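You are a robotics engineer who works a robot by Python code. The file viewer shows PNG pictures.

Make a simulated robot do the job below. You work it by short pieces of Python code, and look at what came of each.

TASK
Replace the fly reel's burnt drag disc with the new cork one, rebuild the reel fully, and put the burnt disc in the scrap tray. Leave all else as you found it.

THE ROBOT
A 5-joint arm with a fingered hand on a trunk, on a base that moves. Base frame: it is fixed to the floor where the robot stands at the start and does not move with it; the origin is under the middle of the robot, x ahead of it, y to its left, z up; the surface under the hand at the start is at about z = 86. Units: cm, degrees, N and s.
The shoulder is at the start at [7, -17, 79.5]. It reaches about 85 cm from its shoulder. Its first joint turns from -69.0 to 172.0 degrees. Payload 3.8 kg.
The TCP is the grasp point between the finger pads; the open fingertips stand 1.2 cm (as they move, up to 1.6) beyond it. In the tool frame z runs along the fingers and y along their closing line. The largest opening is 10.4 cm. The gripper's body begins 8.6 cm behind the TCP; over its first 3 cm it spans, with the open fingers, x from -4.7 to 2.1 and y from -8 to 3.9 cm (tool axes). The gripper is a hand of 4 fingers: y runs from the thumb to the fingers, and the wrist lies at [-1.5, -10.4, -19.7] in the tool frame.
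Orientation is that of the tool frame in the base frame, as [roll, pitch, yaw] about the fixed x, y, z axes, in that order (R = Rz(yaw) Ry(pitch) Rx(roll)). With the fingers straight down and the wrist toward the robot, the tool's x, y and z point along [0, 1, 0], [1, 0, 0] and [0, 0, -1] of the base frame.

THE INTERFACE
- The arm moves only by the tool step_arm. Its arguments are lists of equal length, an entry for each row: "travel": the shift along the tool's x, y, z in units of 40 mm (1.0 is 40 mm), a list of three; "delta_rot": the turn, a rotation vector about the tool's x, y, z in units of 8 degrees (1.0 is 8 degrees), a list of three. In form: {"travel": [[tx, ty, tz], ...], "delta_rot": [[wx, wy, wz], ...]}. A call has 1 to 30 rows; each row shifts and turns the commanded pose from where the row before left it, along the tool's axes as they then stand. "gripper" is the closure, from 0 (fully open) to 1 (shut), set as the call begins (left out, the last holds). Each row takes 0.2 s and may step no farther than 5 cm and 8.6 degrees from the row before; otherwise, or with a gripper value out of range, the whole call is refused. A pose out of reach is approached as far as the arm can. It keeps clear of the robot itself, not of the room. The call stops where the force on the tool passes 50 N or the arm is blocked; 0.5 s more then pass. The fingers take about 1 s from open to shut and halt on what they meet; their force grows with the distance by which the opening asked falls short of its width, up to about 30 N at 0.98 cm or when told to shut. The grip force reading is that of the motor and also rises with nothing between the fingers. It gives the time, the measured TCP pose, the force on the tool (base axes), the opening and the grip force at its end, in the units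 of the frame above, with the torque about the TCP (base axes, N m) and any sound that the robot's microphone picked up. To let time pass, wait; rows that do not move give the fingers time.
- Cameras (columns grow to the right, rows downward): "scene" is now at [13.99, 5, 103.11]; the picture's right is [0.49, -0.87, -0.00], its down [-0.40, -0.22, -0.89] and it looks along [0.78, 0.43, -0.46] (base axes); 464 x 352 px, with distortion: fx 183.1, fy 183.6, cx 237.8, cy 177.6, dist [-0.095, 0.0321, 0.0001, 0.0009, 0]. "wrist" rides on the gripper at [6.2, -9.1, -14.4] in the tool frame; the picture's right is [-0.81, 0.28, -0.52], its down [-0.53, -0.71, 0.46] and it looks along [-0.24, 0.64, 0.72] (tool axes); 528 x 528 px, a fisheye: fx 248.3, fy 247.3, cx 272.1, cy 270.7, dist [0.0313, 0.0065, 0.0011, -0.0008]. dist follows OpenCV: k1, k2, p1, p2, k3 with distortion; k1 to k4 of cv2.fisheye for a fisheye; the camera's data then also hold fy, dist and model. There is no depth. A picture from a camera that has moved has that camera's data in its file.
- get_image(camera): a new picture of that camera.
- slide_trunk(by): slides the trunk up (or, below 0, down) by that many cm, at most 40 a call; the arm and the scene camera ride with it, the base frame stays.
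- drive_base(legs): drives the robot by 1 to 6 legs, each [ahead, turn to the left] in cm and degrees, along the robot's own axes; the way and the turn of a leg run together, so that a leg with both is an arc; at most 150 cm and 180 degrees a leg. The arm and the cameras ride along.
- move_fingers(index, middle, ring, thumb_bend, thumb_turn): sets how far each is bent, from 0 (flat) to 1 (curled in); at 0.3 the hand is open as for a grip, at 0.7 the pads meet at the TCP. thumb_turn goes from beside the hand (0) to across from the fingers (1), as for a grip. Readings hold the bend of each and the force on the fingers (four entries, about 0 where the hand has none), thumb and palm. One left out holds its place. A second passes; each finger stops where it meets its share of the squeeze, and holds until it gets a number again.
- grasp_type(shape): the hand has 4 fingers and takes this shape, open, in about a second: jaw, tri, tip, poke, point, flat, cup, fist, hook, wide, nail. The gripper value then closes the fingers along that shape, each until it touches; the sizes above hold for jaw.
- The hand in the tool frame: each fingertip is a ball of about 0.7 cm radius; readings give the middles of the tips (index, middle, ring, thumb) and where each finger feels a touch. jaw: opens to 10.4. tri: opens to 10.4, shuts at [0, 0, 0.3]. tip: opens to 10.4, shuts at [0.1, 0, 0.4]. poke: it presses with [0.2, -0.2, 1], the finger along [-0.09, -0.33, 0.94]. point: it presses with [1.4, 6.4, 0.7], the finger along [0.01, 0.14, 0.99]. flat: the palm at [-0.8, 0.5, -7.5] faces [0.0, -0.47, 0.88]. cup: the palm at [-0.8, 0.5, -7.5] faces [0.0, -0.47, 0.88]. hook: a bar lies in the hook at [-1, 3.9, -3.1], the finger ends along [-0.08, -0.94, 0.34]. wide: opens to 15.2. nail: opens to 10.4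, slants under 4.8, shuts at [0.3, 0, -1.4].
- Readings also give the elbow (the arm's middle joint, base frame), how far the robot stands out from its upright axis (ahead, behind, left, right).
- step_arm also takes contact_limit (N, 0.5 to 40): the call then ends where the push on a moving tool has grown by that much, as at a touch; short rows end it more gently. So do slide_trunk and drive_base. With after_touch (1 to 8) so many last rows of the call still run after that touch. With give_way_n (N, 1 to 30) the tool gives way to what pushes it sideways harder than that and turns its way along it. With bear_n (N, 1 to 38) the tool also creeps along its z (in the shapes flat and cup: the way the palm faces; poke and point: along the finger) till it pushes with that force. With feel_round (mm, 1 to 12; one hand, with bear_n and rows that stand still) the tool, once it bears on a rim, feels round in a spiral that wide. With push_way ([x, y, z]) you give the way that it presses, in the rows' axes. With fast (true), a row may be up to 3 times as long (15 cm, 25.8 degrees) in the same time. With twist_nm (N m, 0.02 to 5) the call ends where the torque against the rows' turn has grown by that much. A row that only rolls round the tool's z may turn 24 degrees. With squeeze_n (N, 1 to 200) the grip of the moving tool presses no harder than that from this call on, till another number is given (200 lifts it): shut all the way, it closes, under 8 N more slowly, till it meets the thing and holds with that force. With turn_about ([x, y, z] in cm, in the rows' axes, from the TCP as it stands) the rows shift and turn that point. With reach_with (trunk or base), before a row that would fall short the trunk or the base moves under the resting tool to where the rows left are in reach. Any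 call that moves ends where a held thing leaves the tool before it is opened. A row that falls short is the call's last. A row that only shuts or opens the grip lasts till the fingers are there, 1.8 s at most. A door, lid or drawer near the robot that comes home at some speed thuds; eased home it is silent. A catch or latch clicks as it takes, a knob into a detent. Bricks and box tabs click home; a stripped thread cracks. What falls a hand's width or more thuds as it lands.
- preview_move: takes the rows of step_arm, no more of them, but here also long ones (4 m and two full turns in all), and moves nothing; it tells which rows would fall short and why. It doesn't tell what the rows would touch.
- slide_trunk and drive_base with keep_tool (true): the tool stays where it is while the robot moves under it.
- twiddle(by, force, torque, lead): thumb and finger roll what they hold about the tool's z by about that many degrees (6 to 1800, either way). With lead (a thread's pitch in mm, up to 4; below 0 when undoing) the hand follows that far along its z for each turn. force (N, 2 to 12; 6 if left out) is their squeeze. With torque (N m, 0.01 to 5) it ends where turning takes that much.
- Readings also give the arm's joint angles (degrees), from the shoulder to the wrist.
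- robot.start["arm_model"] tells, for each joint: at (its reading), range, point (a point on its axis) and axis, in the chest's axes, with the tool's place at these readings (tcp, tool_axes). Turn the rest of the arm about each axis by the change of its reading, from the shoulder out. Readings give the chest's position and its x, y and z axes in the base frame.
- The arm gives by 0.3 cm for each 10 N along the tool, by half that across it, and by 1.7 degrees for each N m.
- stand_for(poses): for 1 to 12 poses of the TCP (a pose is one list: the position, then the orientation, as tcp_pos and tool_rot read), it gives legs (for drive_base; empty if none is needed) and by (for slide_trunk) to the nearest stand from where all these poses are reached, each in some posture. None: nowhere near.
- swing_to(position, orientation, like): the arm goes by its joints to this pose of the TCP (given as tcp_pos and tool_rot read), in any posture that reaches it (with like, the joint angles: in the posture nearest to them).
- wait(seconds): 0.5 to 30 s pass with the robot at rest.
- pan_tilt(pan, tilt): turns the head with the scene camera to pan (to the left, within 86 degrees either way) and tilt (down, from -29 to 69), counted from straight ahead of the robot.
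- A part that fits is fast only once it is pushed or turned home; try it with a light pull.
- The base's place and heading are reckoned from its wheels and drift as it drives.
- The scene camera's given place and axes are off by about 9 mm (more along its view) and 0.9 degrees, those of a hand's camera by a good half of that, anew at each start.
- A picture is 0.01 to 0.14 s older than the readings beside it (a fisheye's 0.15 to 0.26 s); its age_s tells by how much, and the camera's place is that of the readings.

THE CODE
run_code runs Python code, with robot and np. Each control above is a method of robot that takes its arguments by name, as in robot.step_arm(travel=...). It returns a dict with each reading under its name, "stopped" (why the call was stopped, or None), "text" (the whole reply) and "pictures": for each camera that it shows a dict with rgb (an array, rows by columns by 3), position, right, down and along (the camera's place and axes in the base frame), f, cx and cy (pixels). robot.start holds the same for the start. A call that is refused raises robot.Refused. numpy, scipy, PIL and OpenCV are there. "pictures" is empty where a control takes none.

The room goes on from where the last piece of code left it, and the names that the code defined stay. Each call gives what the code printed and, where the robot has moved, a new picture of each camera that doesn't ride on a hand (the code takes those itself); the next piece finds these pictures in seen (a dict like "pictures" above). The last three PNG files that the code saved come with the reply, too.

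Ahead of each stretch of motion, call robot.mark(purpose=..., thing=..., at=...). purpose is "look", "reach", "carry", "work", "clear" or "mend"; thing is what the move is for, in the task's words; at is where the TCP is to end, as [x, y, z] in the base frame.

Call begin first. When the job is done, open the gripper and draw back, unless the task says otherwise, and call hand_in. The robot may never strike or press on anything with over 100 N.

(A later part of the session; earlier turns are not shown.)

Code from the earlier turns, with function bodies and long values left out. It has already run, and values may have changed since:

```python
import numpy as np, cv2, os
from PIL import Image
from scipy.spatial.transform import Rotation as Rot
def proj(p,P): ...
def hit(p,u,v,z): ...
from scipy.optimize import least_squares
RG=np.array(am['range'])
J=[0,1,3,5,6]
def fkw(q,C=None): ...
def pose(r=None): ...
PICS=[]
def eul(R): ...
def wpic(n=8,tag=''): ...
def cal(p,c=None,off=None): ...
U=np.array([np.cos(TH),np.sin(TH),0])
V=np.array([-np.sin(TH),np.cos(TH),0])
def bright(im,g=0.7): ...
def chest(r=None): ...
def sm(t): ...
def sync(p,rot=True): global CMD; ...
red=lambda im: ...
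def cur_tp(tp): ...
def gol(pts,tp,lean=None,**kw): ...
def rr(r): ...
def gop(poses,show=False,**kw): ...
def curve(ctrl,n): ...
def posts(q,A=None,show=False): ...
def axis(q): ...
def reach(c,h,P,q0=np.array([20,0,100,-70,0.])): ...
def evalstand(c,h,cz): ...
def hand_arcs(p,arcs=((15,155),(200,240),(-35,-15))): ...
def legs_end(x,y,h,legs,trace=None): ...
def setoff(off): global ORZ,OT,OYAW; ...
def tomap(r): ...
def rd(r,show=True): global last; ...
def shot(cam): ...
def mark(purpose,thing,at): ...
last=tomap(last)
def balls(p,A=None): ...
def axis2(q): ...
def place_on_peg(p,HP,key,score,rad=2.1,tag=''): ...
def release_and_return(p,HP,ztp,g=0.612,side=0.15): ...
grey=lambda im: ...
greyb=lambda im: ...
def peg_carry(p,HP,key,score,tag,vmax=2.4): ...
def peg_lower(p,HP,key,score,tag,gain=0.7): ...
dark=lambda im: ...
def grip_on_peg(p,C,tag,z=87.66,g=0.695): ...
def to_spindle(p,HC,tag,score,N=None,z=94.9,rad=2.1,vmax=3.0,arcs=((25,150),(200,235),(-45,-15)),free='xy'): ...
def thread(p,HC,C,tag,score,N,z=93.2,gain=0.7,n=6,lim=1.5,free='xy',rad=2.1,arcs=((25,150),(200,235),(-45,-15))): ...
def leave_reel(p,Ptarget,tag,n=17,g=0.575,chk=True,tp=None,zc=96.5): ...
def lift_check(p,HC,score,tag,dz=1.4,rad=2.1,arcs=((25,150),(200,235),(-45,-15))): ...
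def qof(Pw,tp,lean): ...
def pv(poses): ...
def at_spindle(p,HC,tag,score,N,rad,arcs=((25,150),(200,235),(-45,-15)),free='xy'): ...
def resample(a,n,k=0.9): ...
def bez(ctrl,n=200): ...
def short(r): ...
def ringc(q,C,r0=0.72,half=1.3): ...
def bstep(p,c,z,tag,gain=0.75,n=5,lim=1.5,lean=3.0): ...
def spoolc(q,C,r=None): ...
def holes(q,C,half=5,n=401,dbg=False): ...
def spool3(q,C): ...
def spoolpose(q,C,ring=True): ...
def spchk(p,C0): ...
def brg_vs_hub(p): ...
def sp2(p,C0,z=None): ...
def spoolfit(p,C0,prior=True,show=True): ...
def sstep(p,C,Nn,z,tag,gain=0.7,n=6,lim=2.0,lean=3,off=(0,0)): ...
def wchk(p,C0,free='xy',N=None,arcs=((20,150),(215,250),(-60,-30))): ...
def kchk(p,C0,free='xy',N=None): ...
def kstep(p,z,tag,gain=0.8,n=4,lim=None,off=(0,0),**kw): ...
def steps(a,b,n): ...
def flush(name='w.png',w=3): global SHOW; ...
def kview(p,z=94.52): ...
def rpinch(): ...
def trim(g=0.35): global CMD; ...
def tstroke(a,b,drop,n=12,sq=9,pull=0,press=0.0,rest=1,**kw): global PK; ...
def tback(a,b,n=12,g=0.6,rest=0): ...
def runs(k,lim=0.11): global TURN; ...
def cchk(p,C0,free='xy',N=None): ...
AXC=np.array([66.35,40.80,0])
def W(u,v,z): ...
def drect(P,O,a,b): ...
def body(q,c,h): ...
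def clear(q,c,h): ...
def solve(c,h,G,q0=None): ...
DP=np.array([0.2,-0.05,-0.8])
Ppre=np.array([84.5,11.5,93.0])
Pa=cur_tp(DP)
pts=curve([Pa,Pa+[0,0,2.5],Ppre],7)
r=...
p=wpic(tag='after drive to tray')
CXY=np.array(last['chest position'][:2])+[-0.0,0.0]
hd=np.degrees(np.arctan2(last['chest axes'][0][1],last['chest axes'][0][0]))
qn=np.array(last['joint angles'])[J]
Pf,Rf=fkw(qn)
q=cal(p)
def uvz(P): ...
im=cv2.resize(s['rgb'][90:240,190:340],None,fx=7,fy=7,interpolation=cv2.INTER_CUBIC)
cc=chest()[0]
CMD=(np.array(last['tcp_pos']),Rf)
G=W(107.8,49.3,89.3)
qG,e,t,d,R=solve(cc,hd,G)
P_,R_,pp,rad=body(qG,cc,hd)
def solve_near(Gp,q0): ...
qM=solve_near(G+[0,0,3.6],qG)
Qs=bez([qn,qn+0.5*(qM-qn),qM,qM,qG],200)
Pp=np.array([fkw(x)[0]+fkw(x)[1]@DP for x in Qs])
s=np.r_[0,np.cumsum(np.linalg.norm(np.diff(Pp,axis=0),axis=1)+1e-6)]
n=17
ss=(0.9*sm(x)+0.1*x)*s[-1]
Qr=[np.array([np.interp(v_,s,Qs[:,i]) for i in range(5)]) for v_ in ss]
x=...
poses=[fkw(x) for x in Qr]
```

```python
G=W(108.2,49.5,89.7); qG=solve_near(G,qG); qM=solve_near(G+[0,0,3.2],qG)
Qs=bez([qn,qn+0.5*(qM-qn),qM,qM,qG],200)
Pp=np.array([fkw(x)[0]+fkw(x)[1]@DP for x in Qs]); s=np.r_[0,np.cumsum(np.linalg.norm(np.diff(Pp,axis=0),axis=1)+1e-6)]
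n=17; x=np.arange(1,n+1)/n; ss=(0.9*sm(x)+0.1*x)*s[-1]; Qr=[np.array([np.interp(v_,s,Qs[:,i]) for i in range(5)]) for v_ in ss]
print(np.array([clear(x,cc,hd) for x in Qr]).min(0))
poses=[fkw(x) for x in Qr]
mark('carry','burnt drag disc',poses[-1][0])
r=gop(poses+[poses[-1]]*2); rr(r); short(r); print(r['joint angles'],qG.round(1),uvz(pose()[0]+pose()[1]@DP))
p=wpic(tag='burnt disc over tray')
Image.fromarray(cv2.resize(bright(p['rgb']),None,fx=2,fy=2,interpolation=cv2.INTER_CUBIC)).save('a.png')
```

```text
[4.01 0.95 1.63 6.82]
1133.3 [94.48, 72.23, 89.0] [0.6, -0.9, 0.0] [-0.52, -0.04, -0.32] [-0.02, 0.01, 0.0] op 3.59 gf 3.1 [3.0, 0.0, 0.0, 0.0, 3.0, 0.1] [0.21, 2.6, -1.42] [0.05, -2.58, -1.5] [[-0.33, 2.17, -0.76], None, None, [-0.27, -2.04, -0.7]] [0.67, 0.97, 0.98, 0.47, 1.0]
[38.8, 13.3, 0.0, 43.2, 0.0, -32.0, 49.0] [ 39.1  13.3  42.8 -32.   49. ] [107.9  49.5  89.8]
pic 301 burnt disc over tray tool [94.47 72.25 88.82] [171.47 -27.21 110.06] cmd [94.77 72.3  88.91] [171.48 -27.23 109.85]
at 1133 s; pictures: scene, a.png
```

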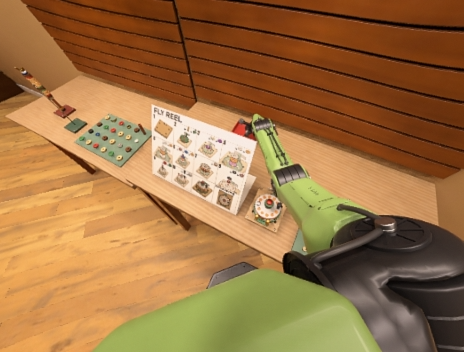

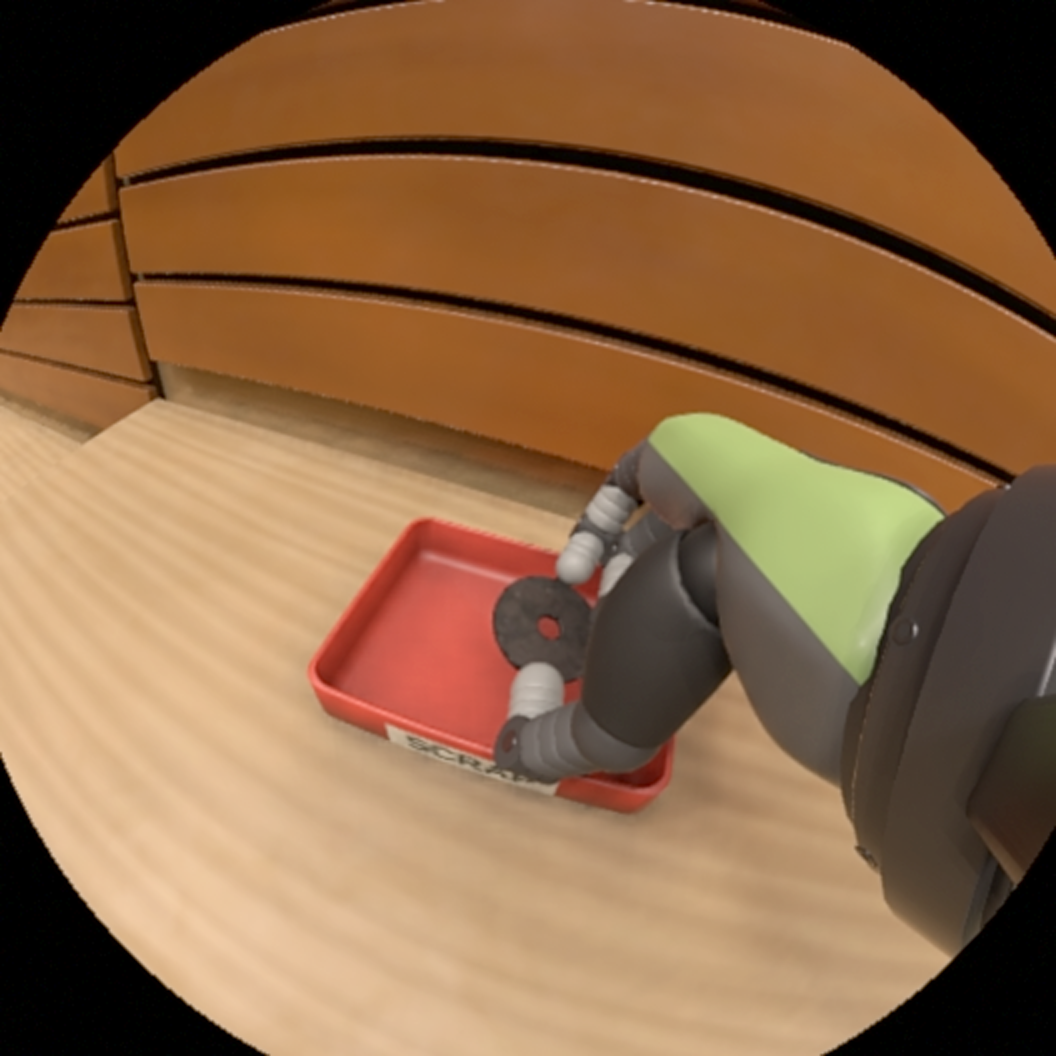

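```python
mark('clear','burnt drag disc',fkw(qM)[0])
poses=[CMD,CMD]+[fkw(qG+(qM-qG)*f) for f in (0.1,0.35,0.65,0.9,1.0,1.0)]
r=gop(poses,gripper=0.55,squeeze_n=10); rr(r); short(r); print([l for l in r['text'].split('\n') if 'heard' in l])
p=wpic(tag='burnt disc released')
Image.fromarray(cv2.resize(bright(p['rgb']),None,fx=2,fy=2,interpolation=cv2.INTER_CUBIC)).save('a.png')
```

```text
1136.0 [94.68, 72.19, 92.05] [0.1, 0.1, 0.5] None [0.01, -0.02, 0.01] op 4.65 gf 0.2 [0.0, 0.0, 0.1, 0.1, 0.0, 0.1] [0.13, 3.03, -1.38] [0.09, -3.15, -1.5] None [0.61, 0.93, 0.95, 0.39, 1.0]
[]
pic 302 burnt disc released tool [94.54 72.34 92.13] [167.98 -27.69 112.46] cmd [94.81 72.33 92.19] [167.6  -27.61 112.72]
at 1136 s; pictures: scene, a.png
```

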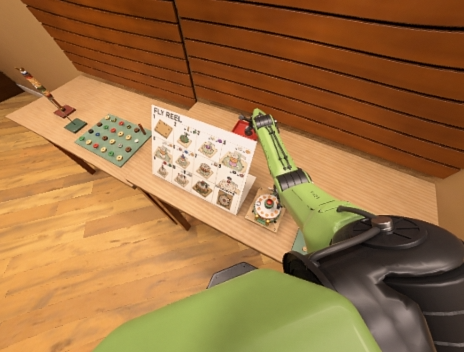

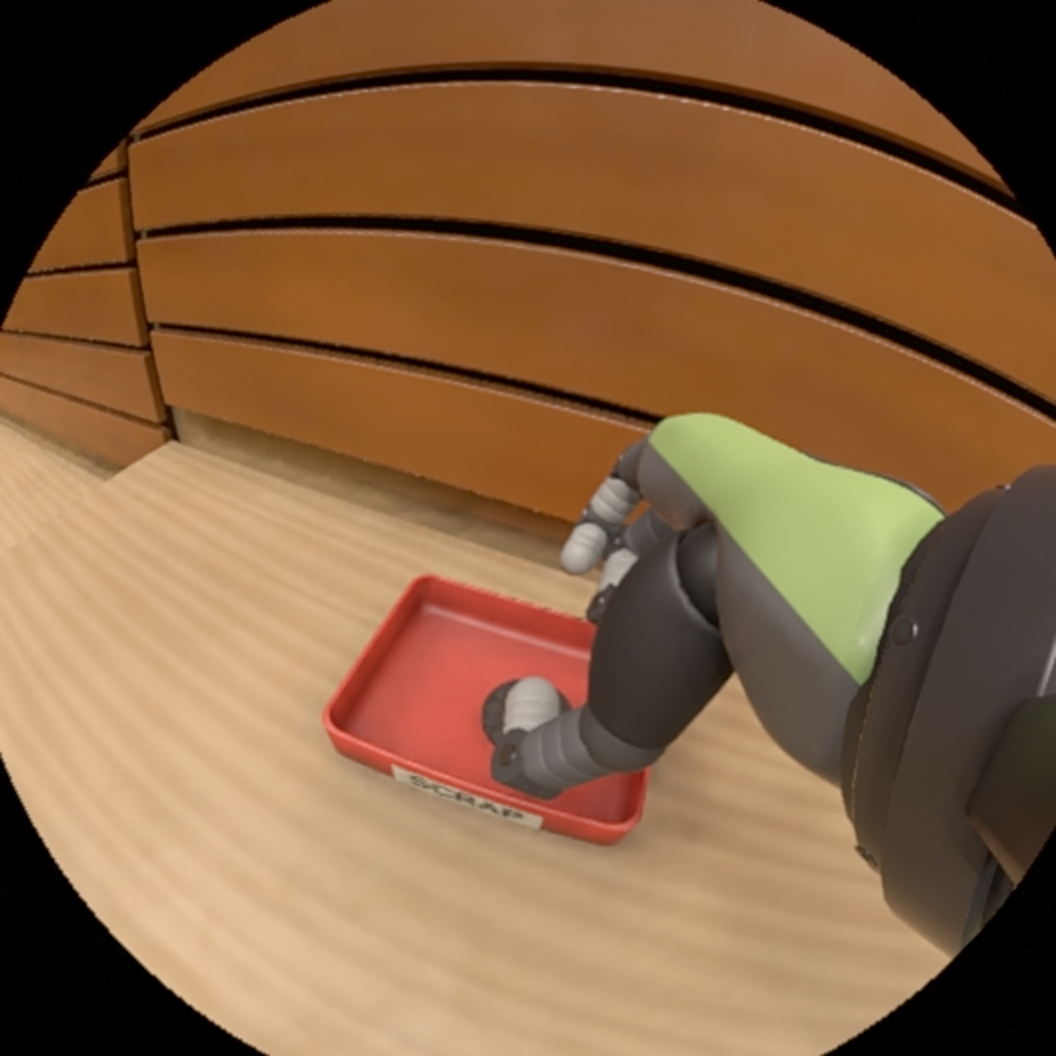

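```python
qE=np.array([20,32,92,-76,55.]); P_,R_=fkw(qE); print(uvz(P_),eul(R_),np.round(clear(qE,cc,hd),1))
Qs=[qM+(qE-qM)*f for f in (0.9*sm(np.arange(1,15)/14)+0.1*np.arange(1,15)/14)]
print(np.array([clear(x,cc,hd) for x in Qs]).min(0),[uvz(fkw(x)[0]).tolist() for x in Qs[::3]])
poses=[fkw(x) for x in Qs]; print(pv(poses))
```

```text
[107.8  30.2  99.5] [169.91  -9.41  98.8 ] [10.4 11.5  2.8 12.8]
[4.49 3.9  0.5  7.02] [[108.5, 49.3, 92.3], [109.4, 45.3, 93.2], [109.8, 39.3, 95.1], [109.0, 33.8, 97.6], [108.0, 30.6, 99.3]]
every row is in reach
at 1136 s; pictures: scene
```

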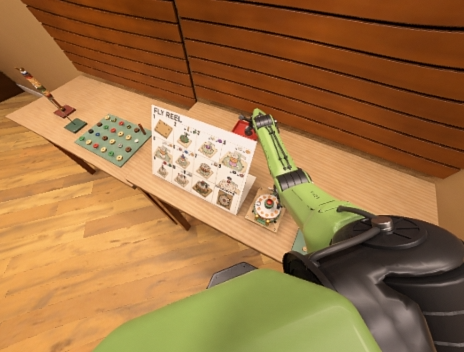

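```python
Pa=fkw(qM)[0]+fkw(qM)[1]@DP; Pb=W(98,22,98.5)
pts=curve([Pa,W(106.5,42,94.5),W(102,30,97.5),Pb],15)
qE=np.array([10,32,104,-80,55.]); Qs=[]
for i,P in enumerate(pts):
    f=np.linalg.norm(P-Pa)/np.linalg.norm(Pb-Pa); Qs.append(solve_near(P,qM+(qE-qM)*f))
cl=np.array([clear(x,cc,hd) for x in Qs]); print(cl.min(0),cl[:,2].round(1),Qs[-1].round(0))
poses=[fkw(x) for x in Qs]; t=pv(poses); print(t)
if 'every row' in t and cl[:,0].min()>3.5 and cl[:,2].min()>1.0:
    mark('clear','burnt drag disc',poses[-1][0])
    r=gop(poses+[poses[-1]]*2,gripper=0.0,squeeze_n=200); rr(r); short(r)
    p=wpic(tag='drawn back')
    Image.fromarray(cv2.resize(bright(p['rgb']),None,fx=2,fy=2,interpolation=cv2.INTER_CUBIC)).save('a.png')
    L=[shot('scene')['rgb'] for i in range(8)]; im=np.mean(L,0).astype(np.uint8)
    Image.fromarray(cv2.resize(im[90:270,130:350],None,fx=6,fy=6,interpolation=cv2.INTER_CUBIC)).save('b.png')
```

```text
[4.64 3.94 1.95 6.37] [ 1.9  2.3  2.7  3.3  4.1  4.9  5.8  6.8  7.8  8.8  9.7 10.6 11.3 11.8 12.1] [  2.  39. 114. -91.  53.]
every row is in reach
1139.5 [91.05, 42.87, 97.61] [0.6, 0.5, 0.1] [-0.26, -0.03, -0.46] [-0.01, 0.01, 0.0] op 10.25 gf 0.1 [0.0, 0.1, 0.1, 0.1, 0.1, 0.1] [-0.05, 5.77, 0.26] [0.06, -5.89, 0.21] None [0.31, 0.93, 0.95, 0.3, 0.97]
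pic 303 drawn back tool [91.09 42.78 97.76] [172.1    6.06 102.69] cmd [90.99 42.77 97.74] [172.08   6.12 102.87]
at 1140 s; pictures: scene, a.png, b.png
```

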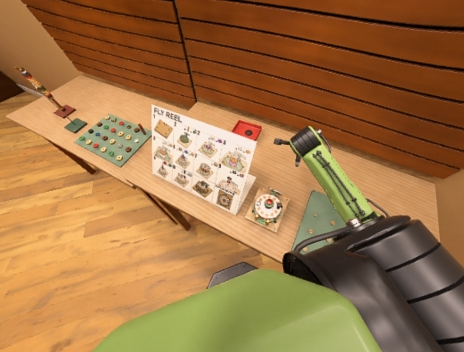

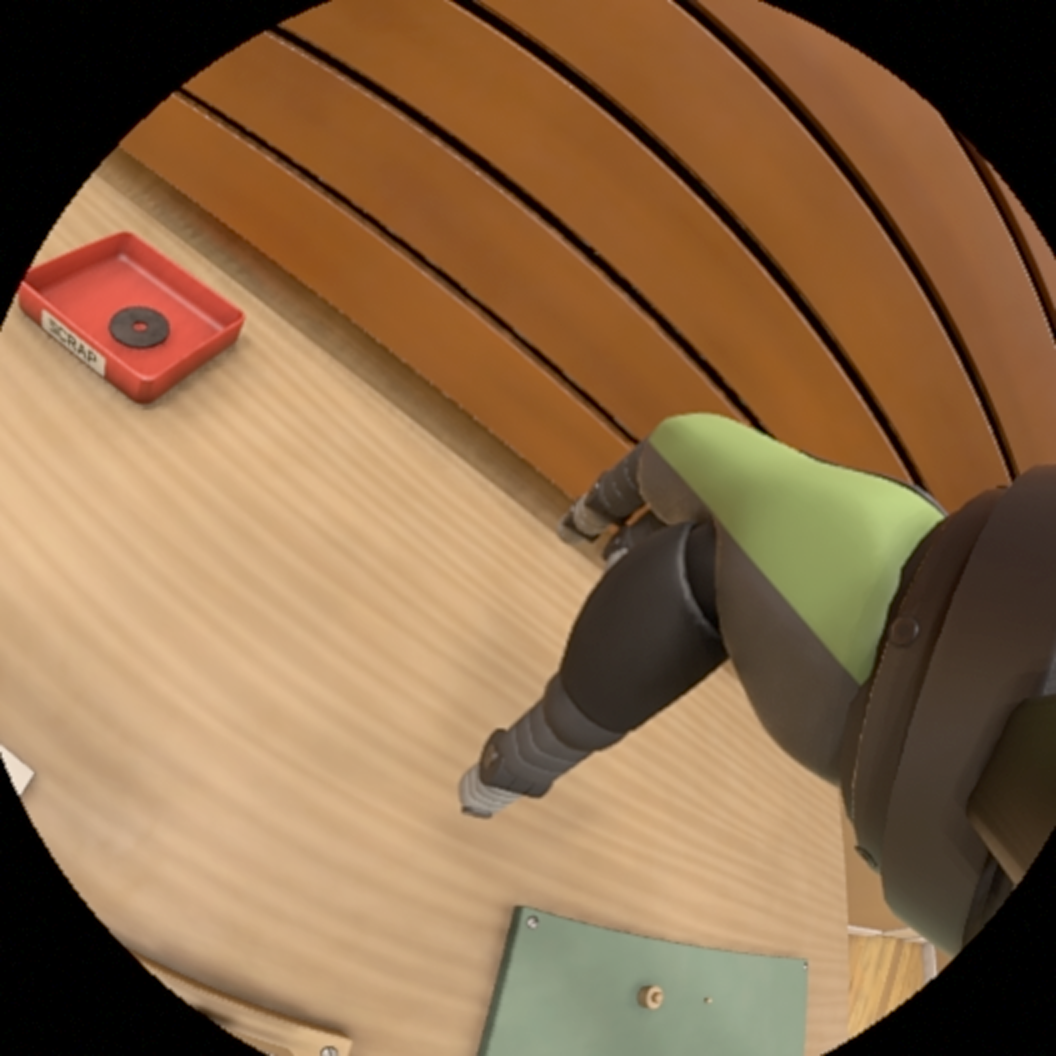

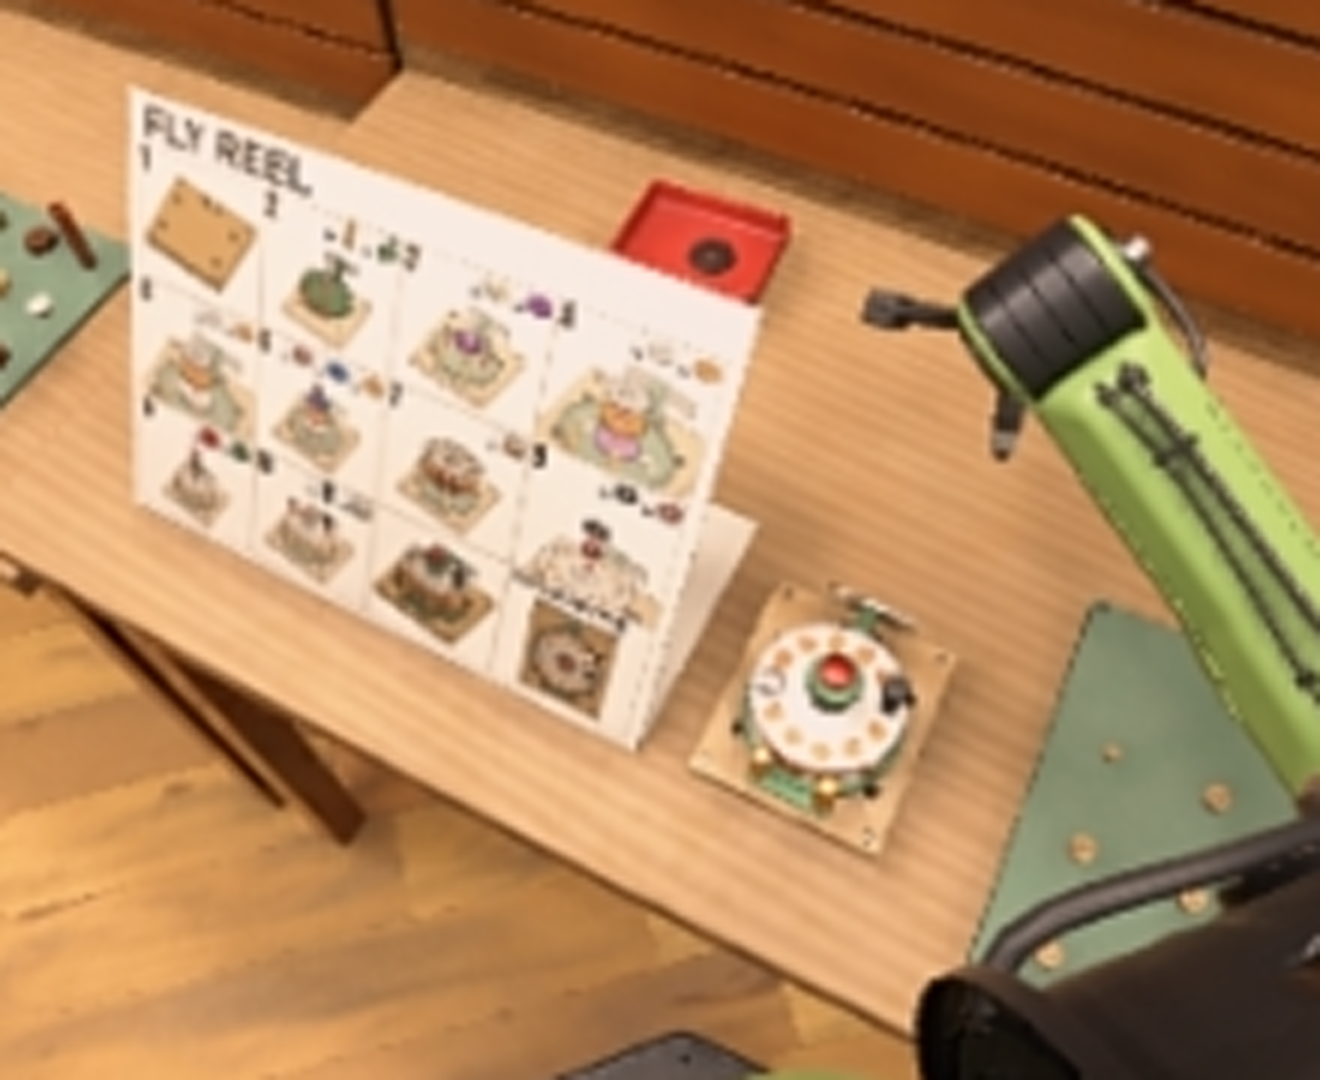

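Request:
hand_in()

```text
Handed in.
```

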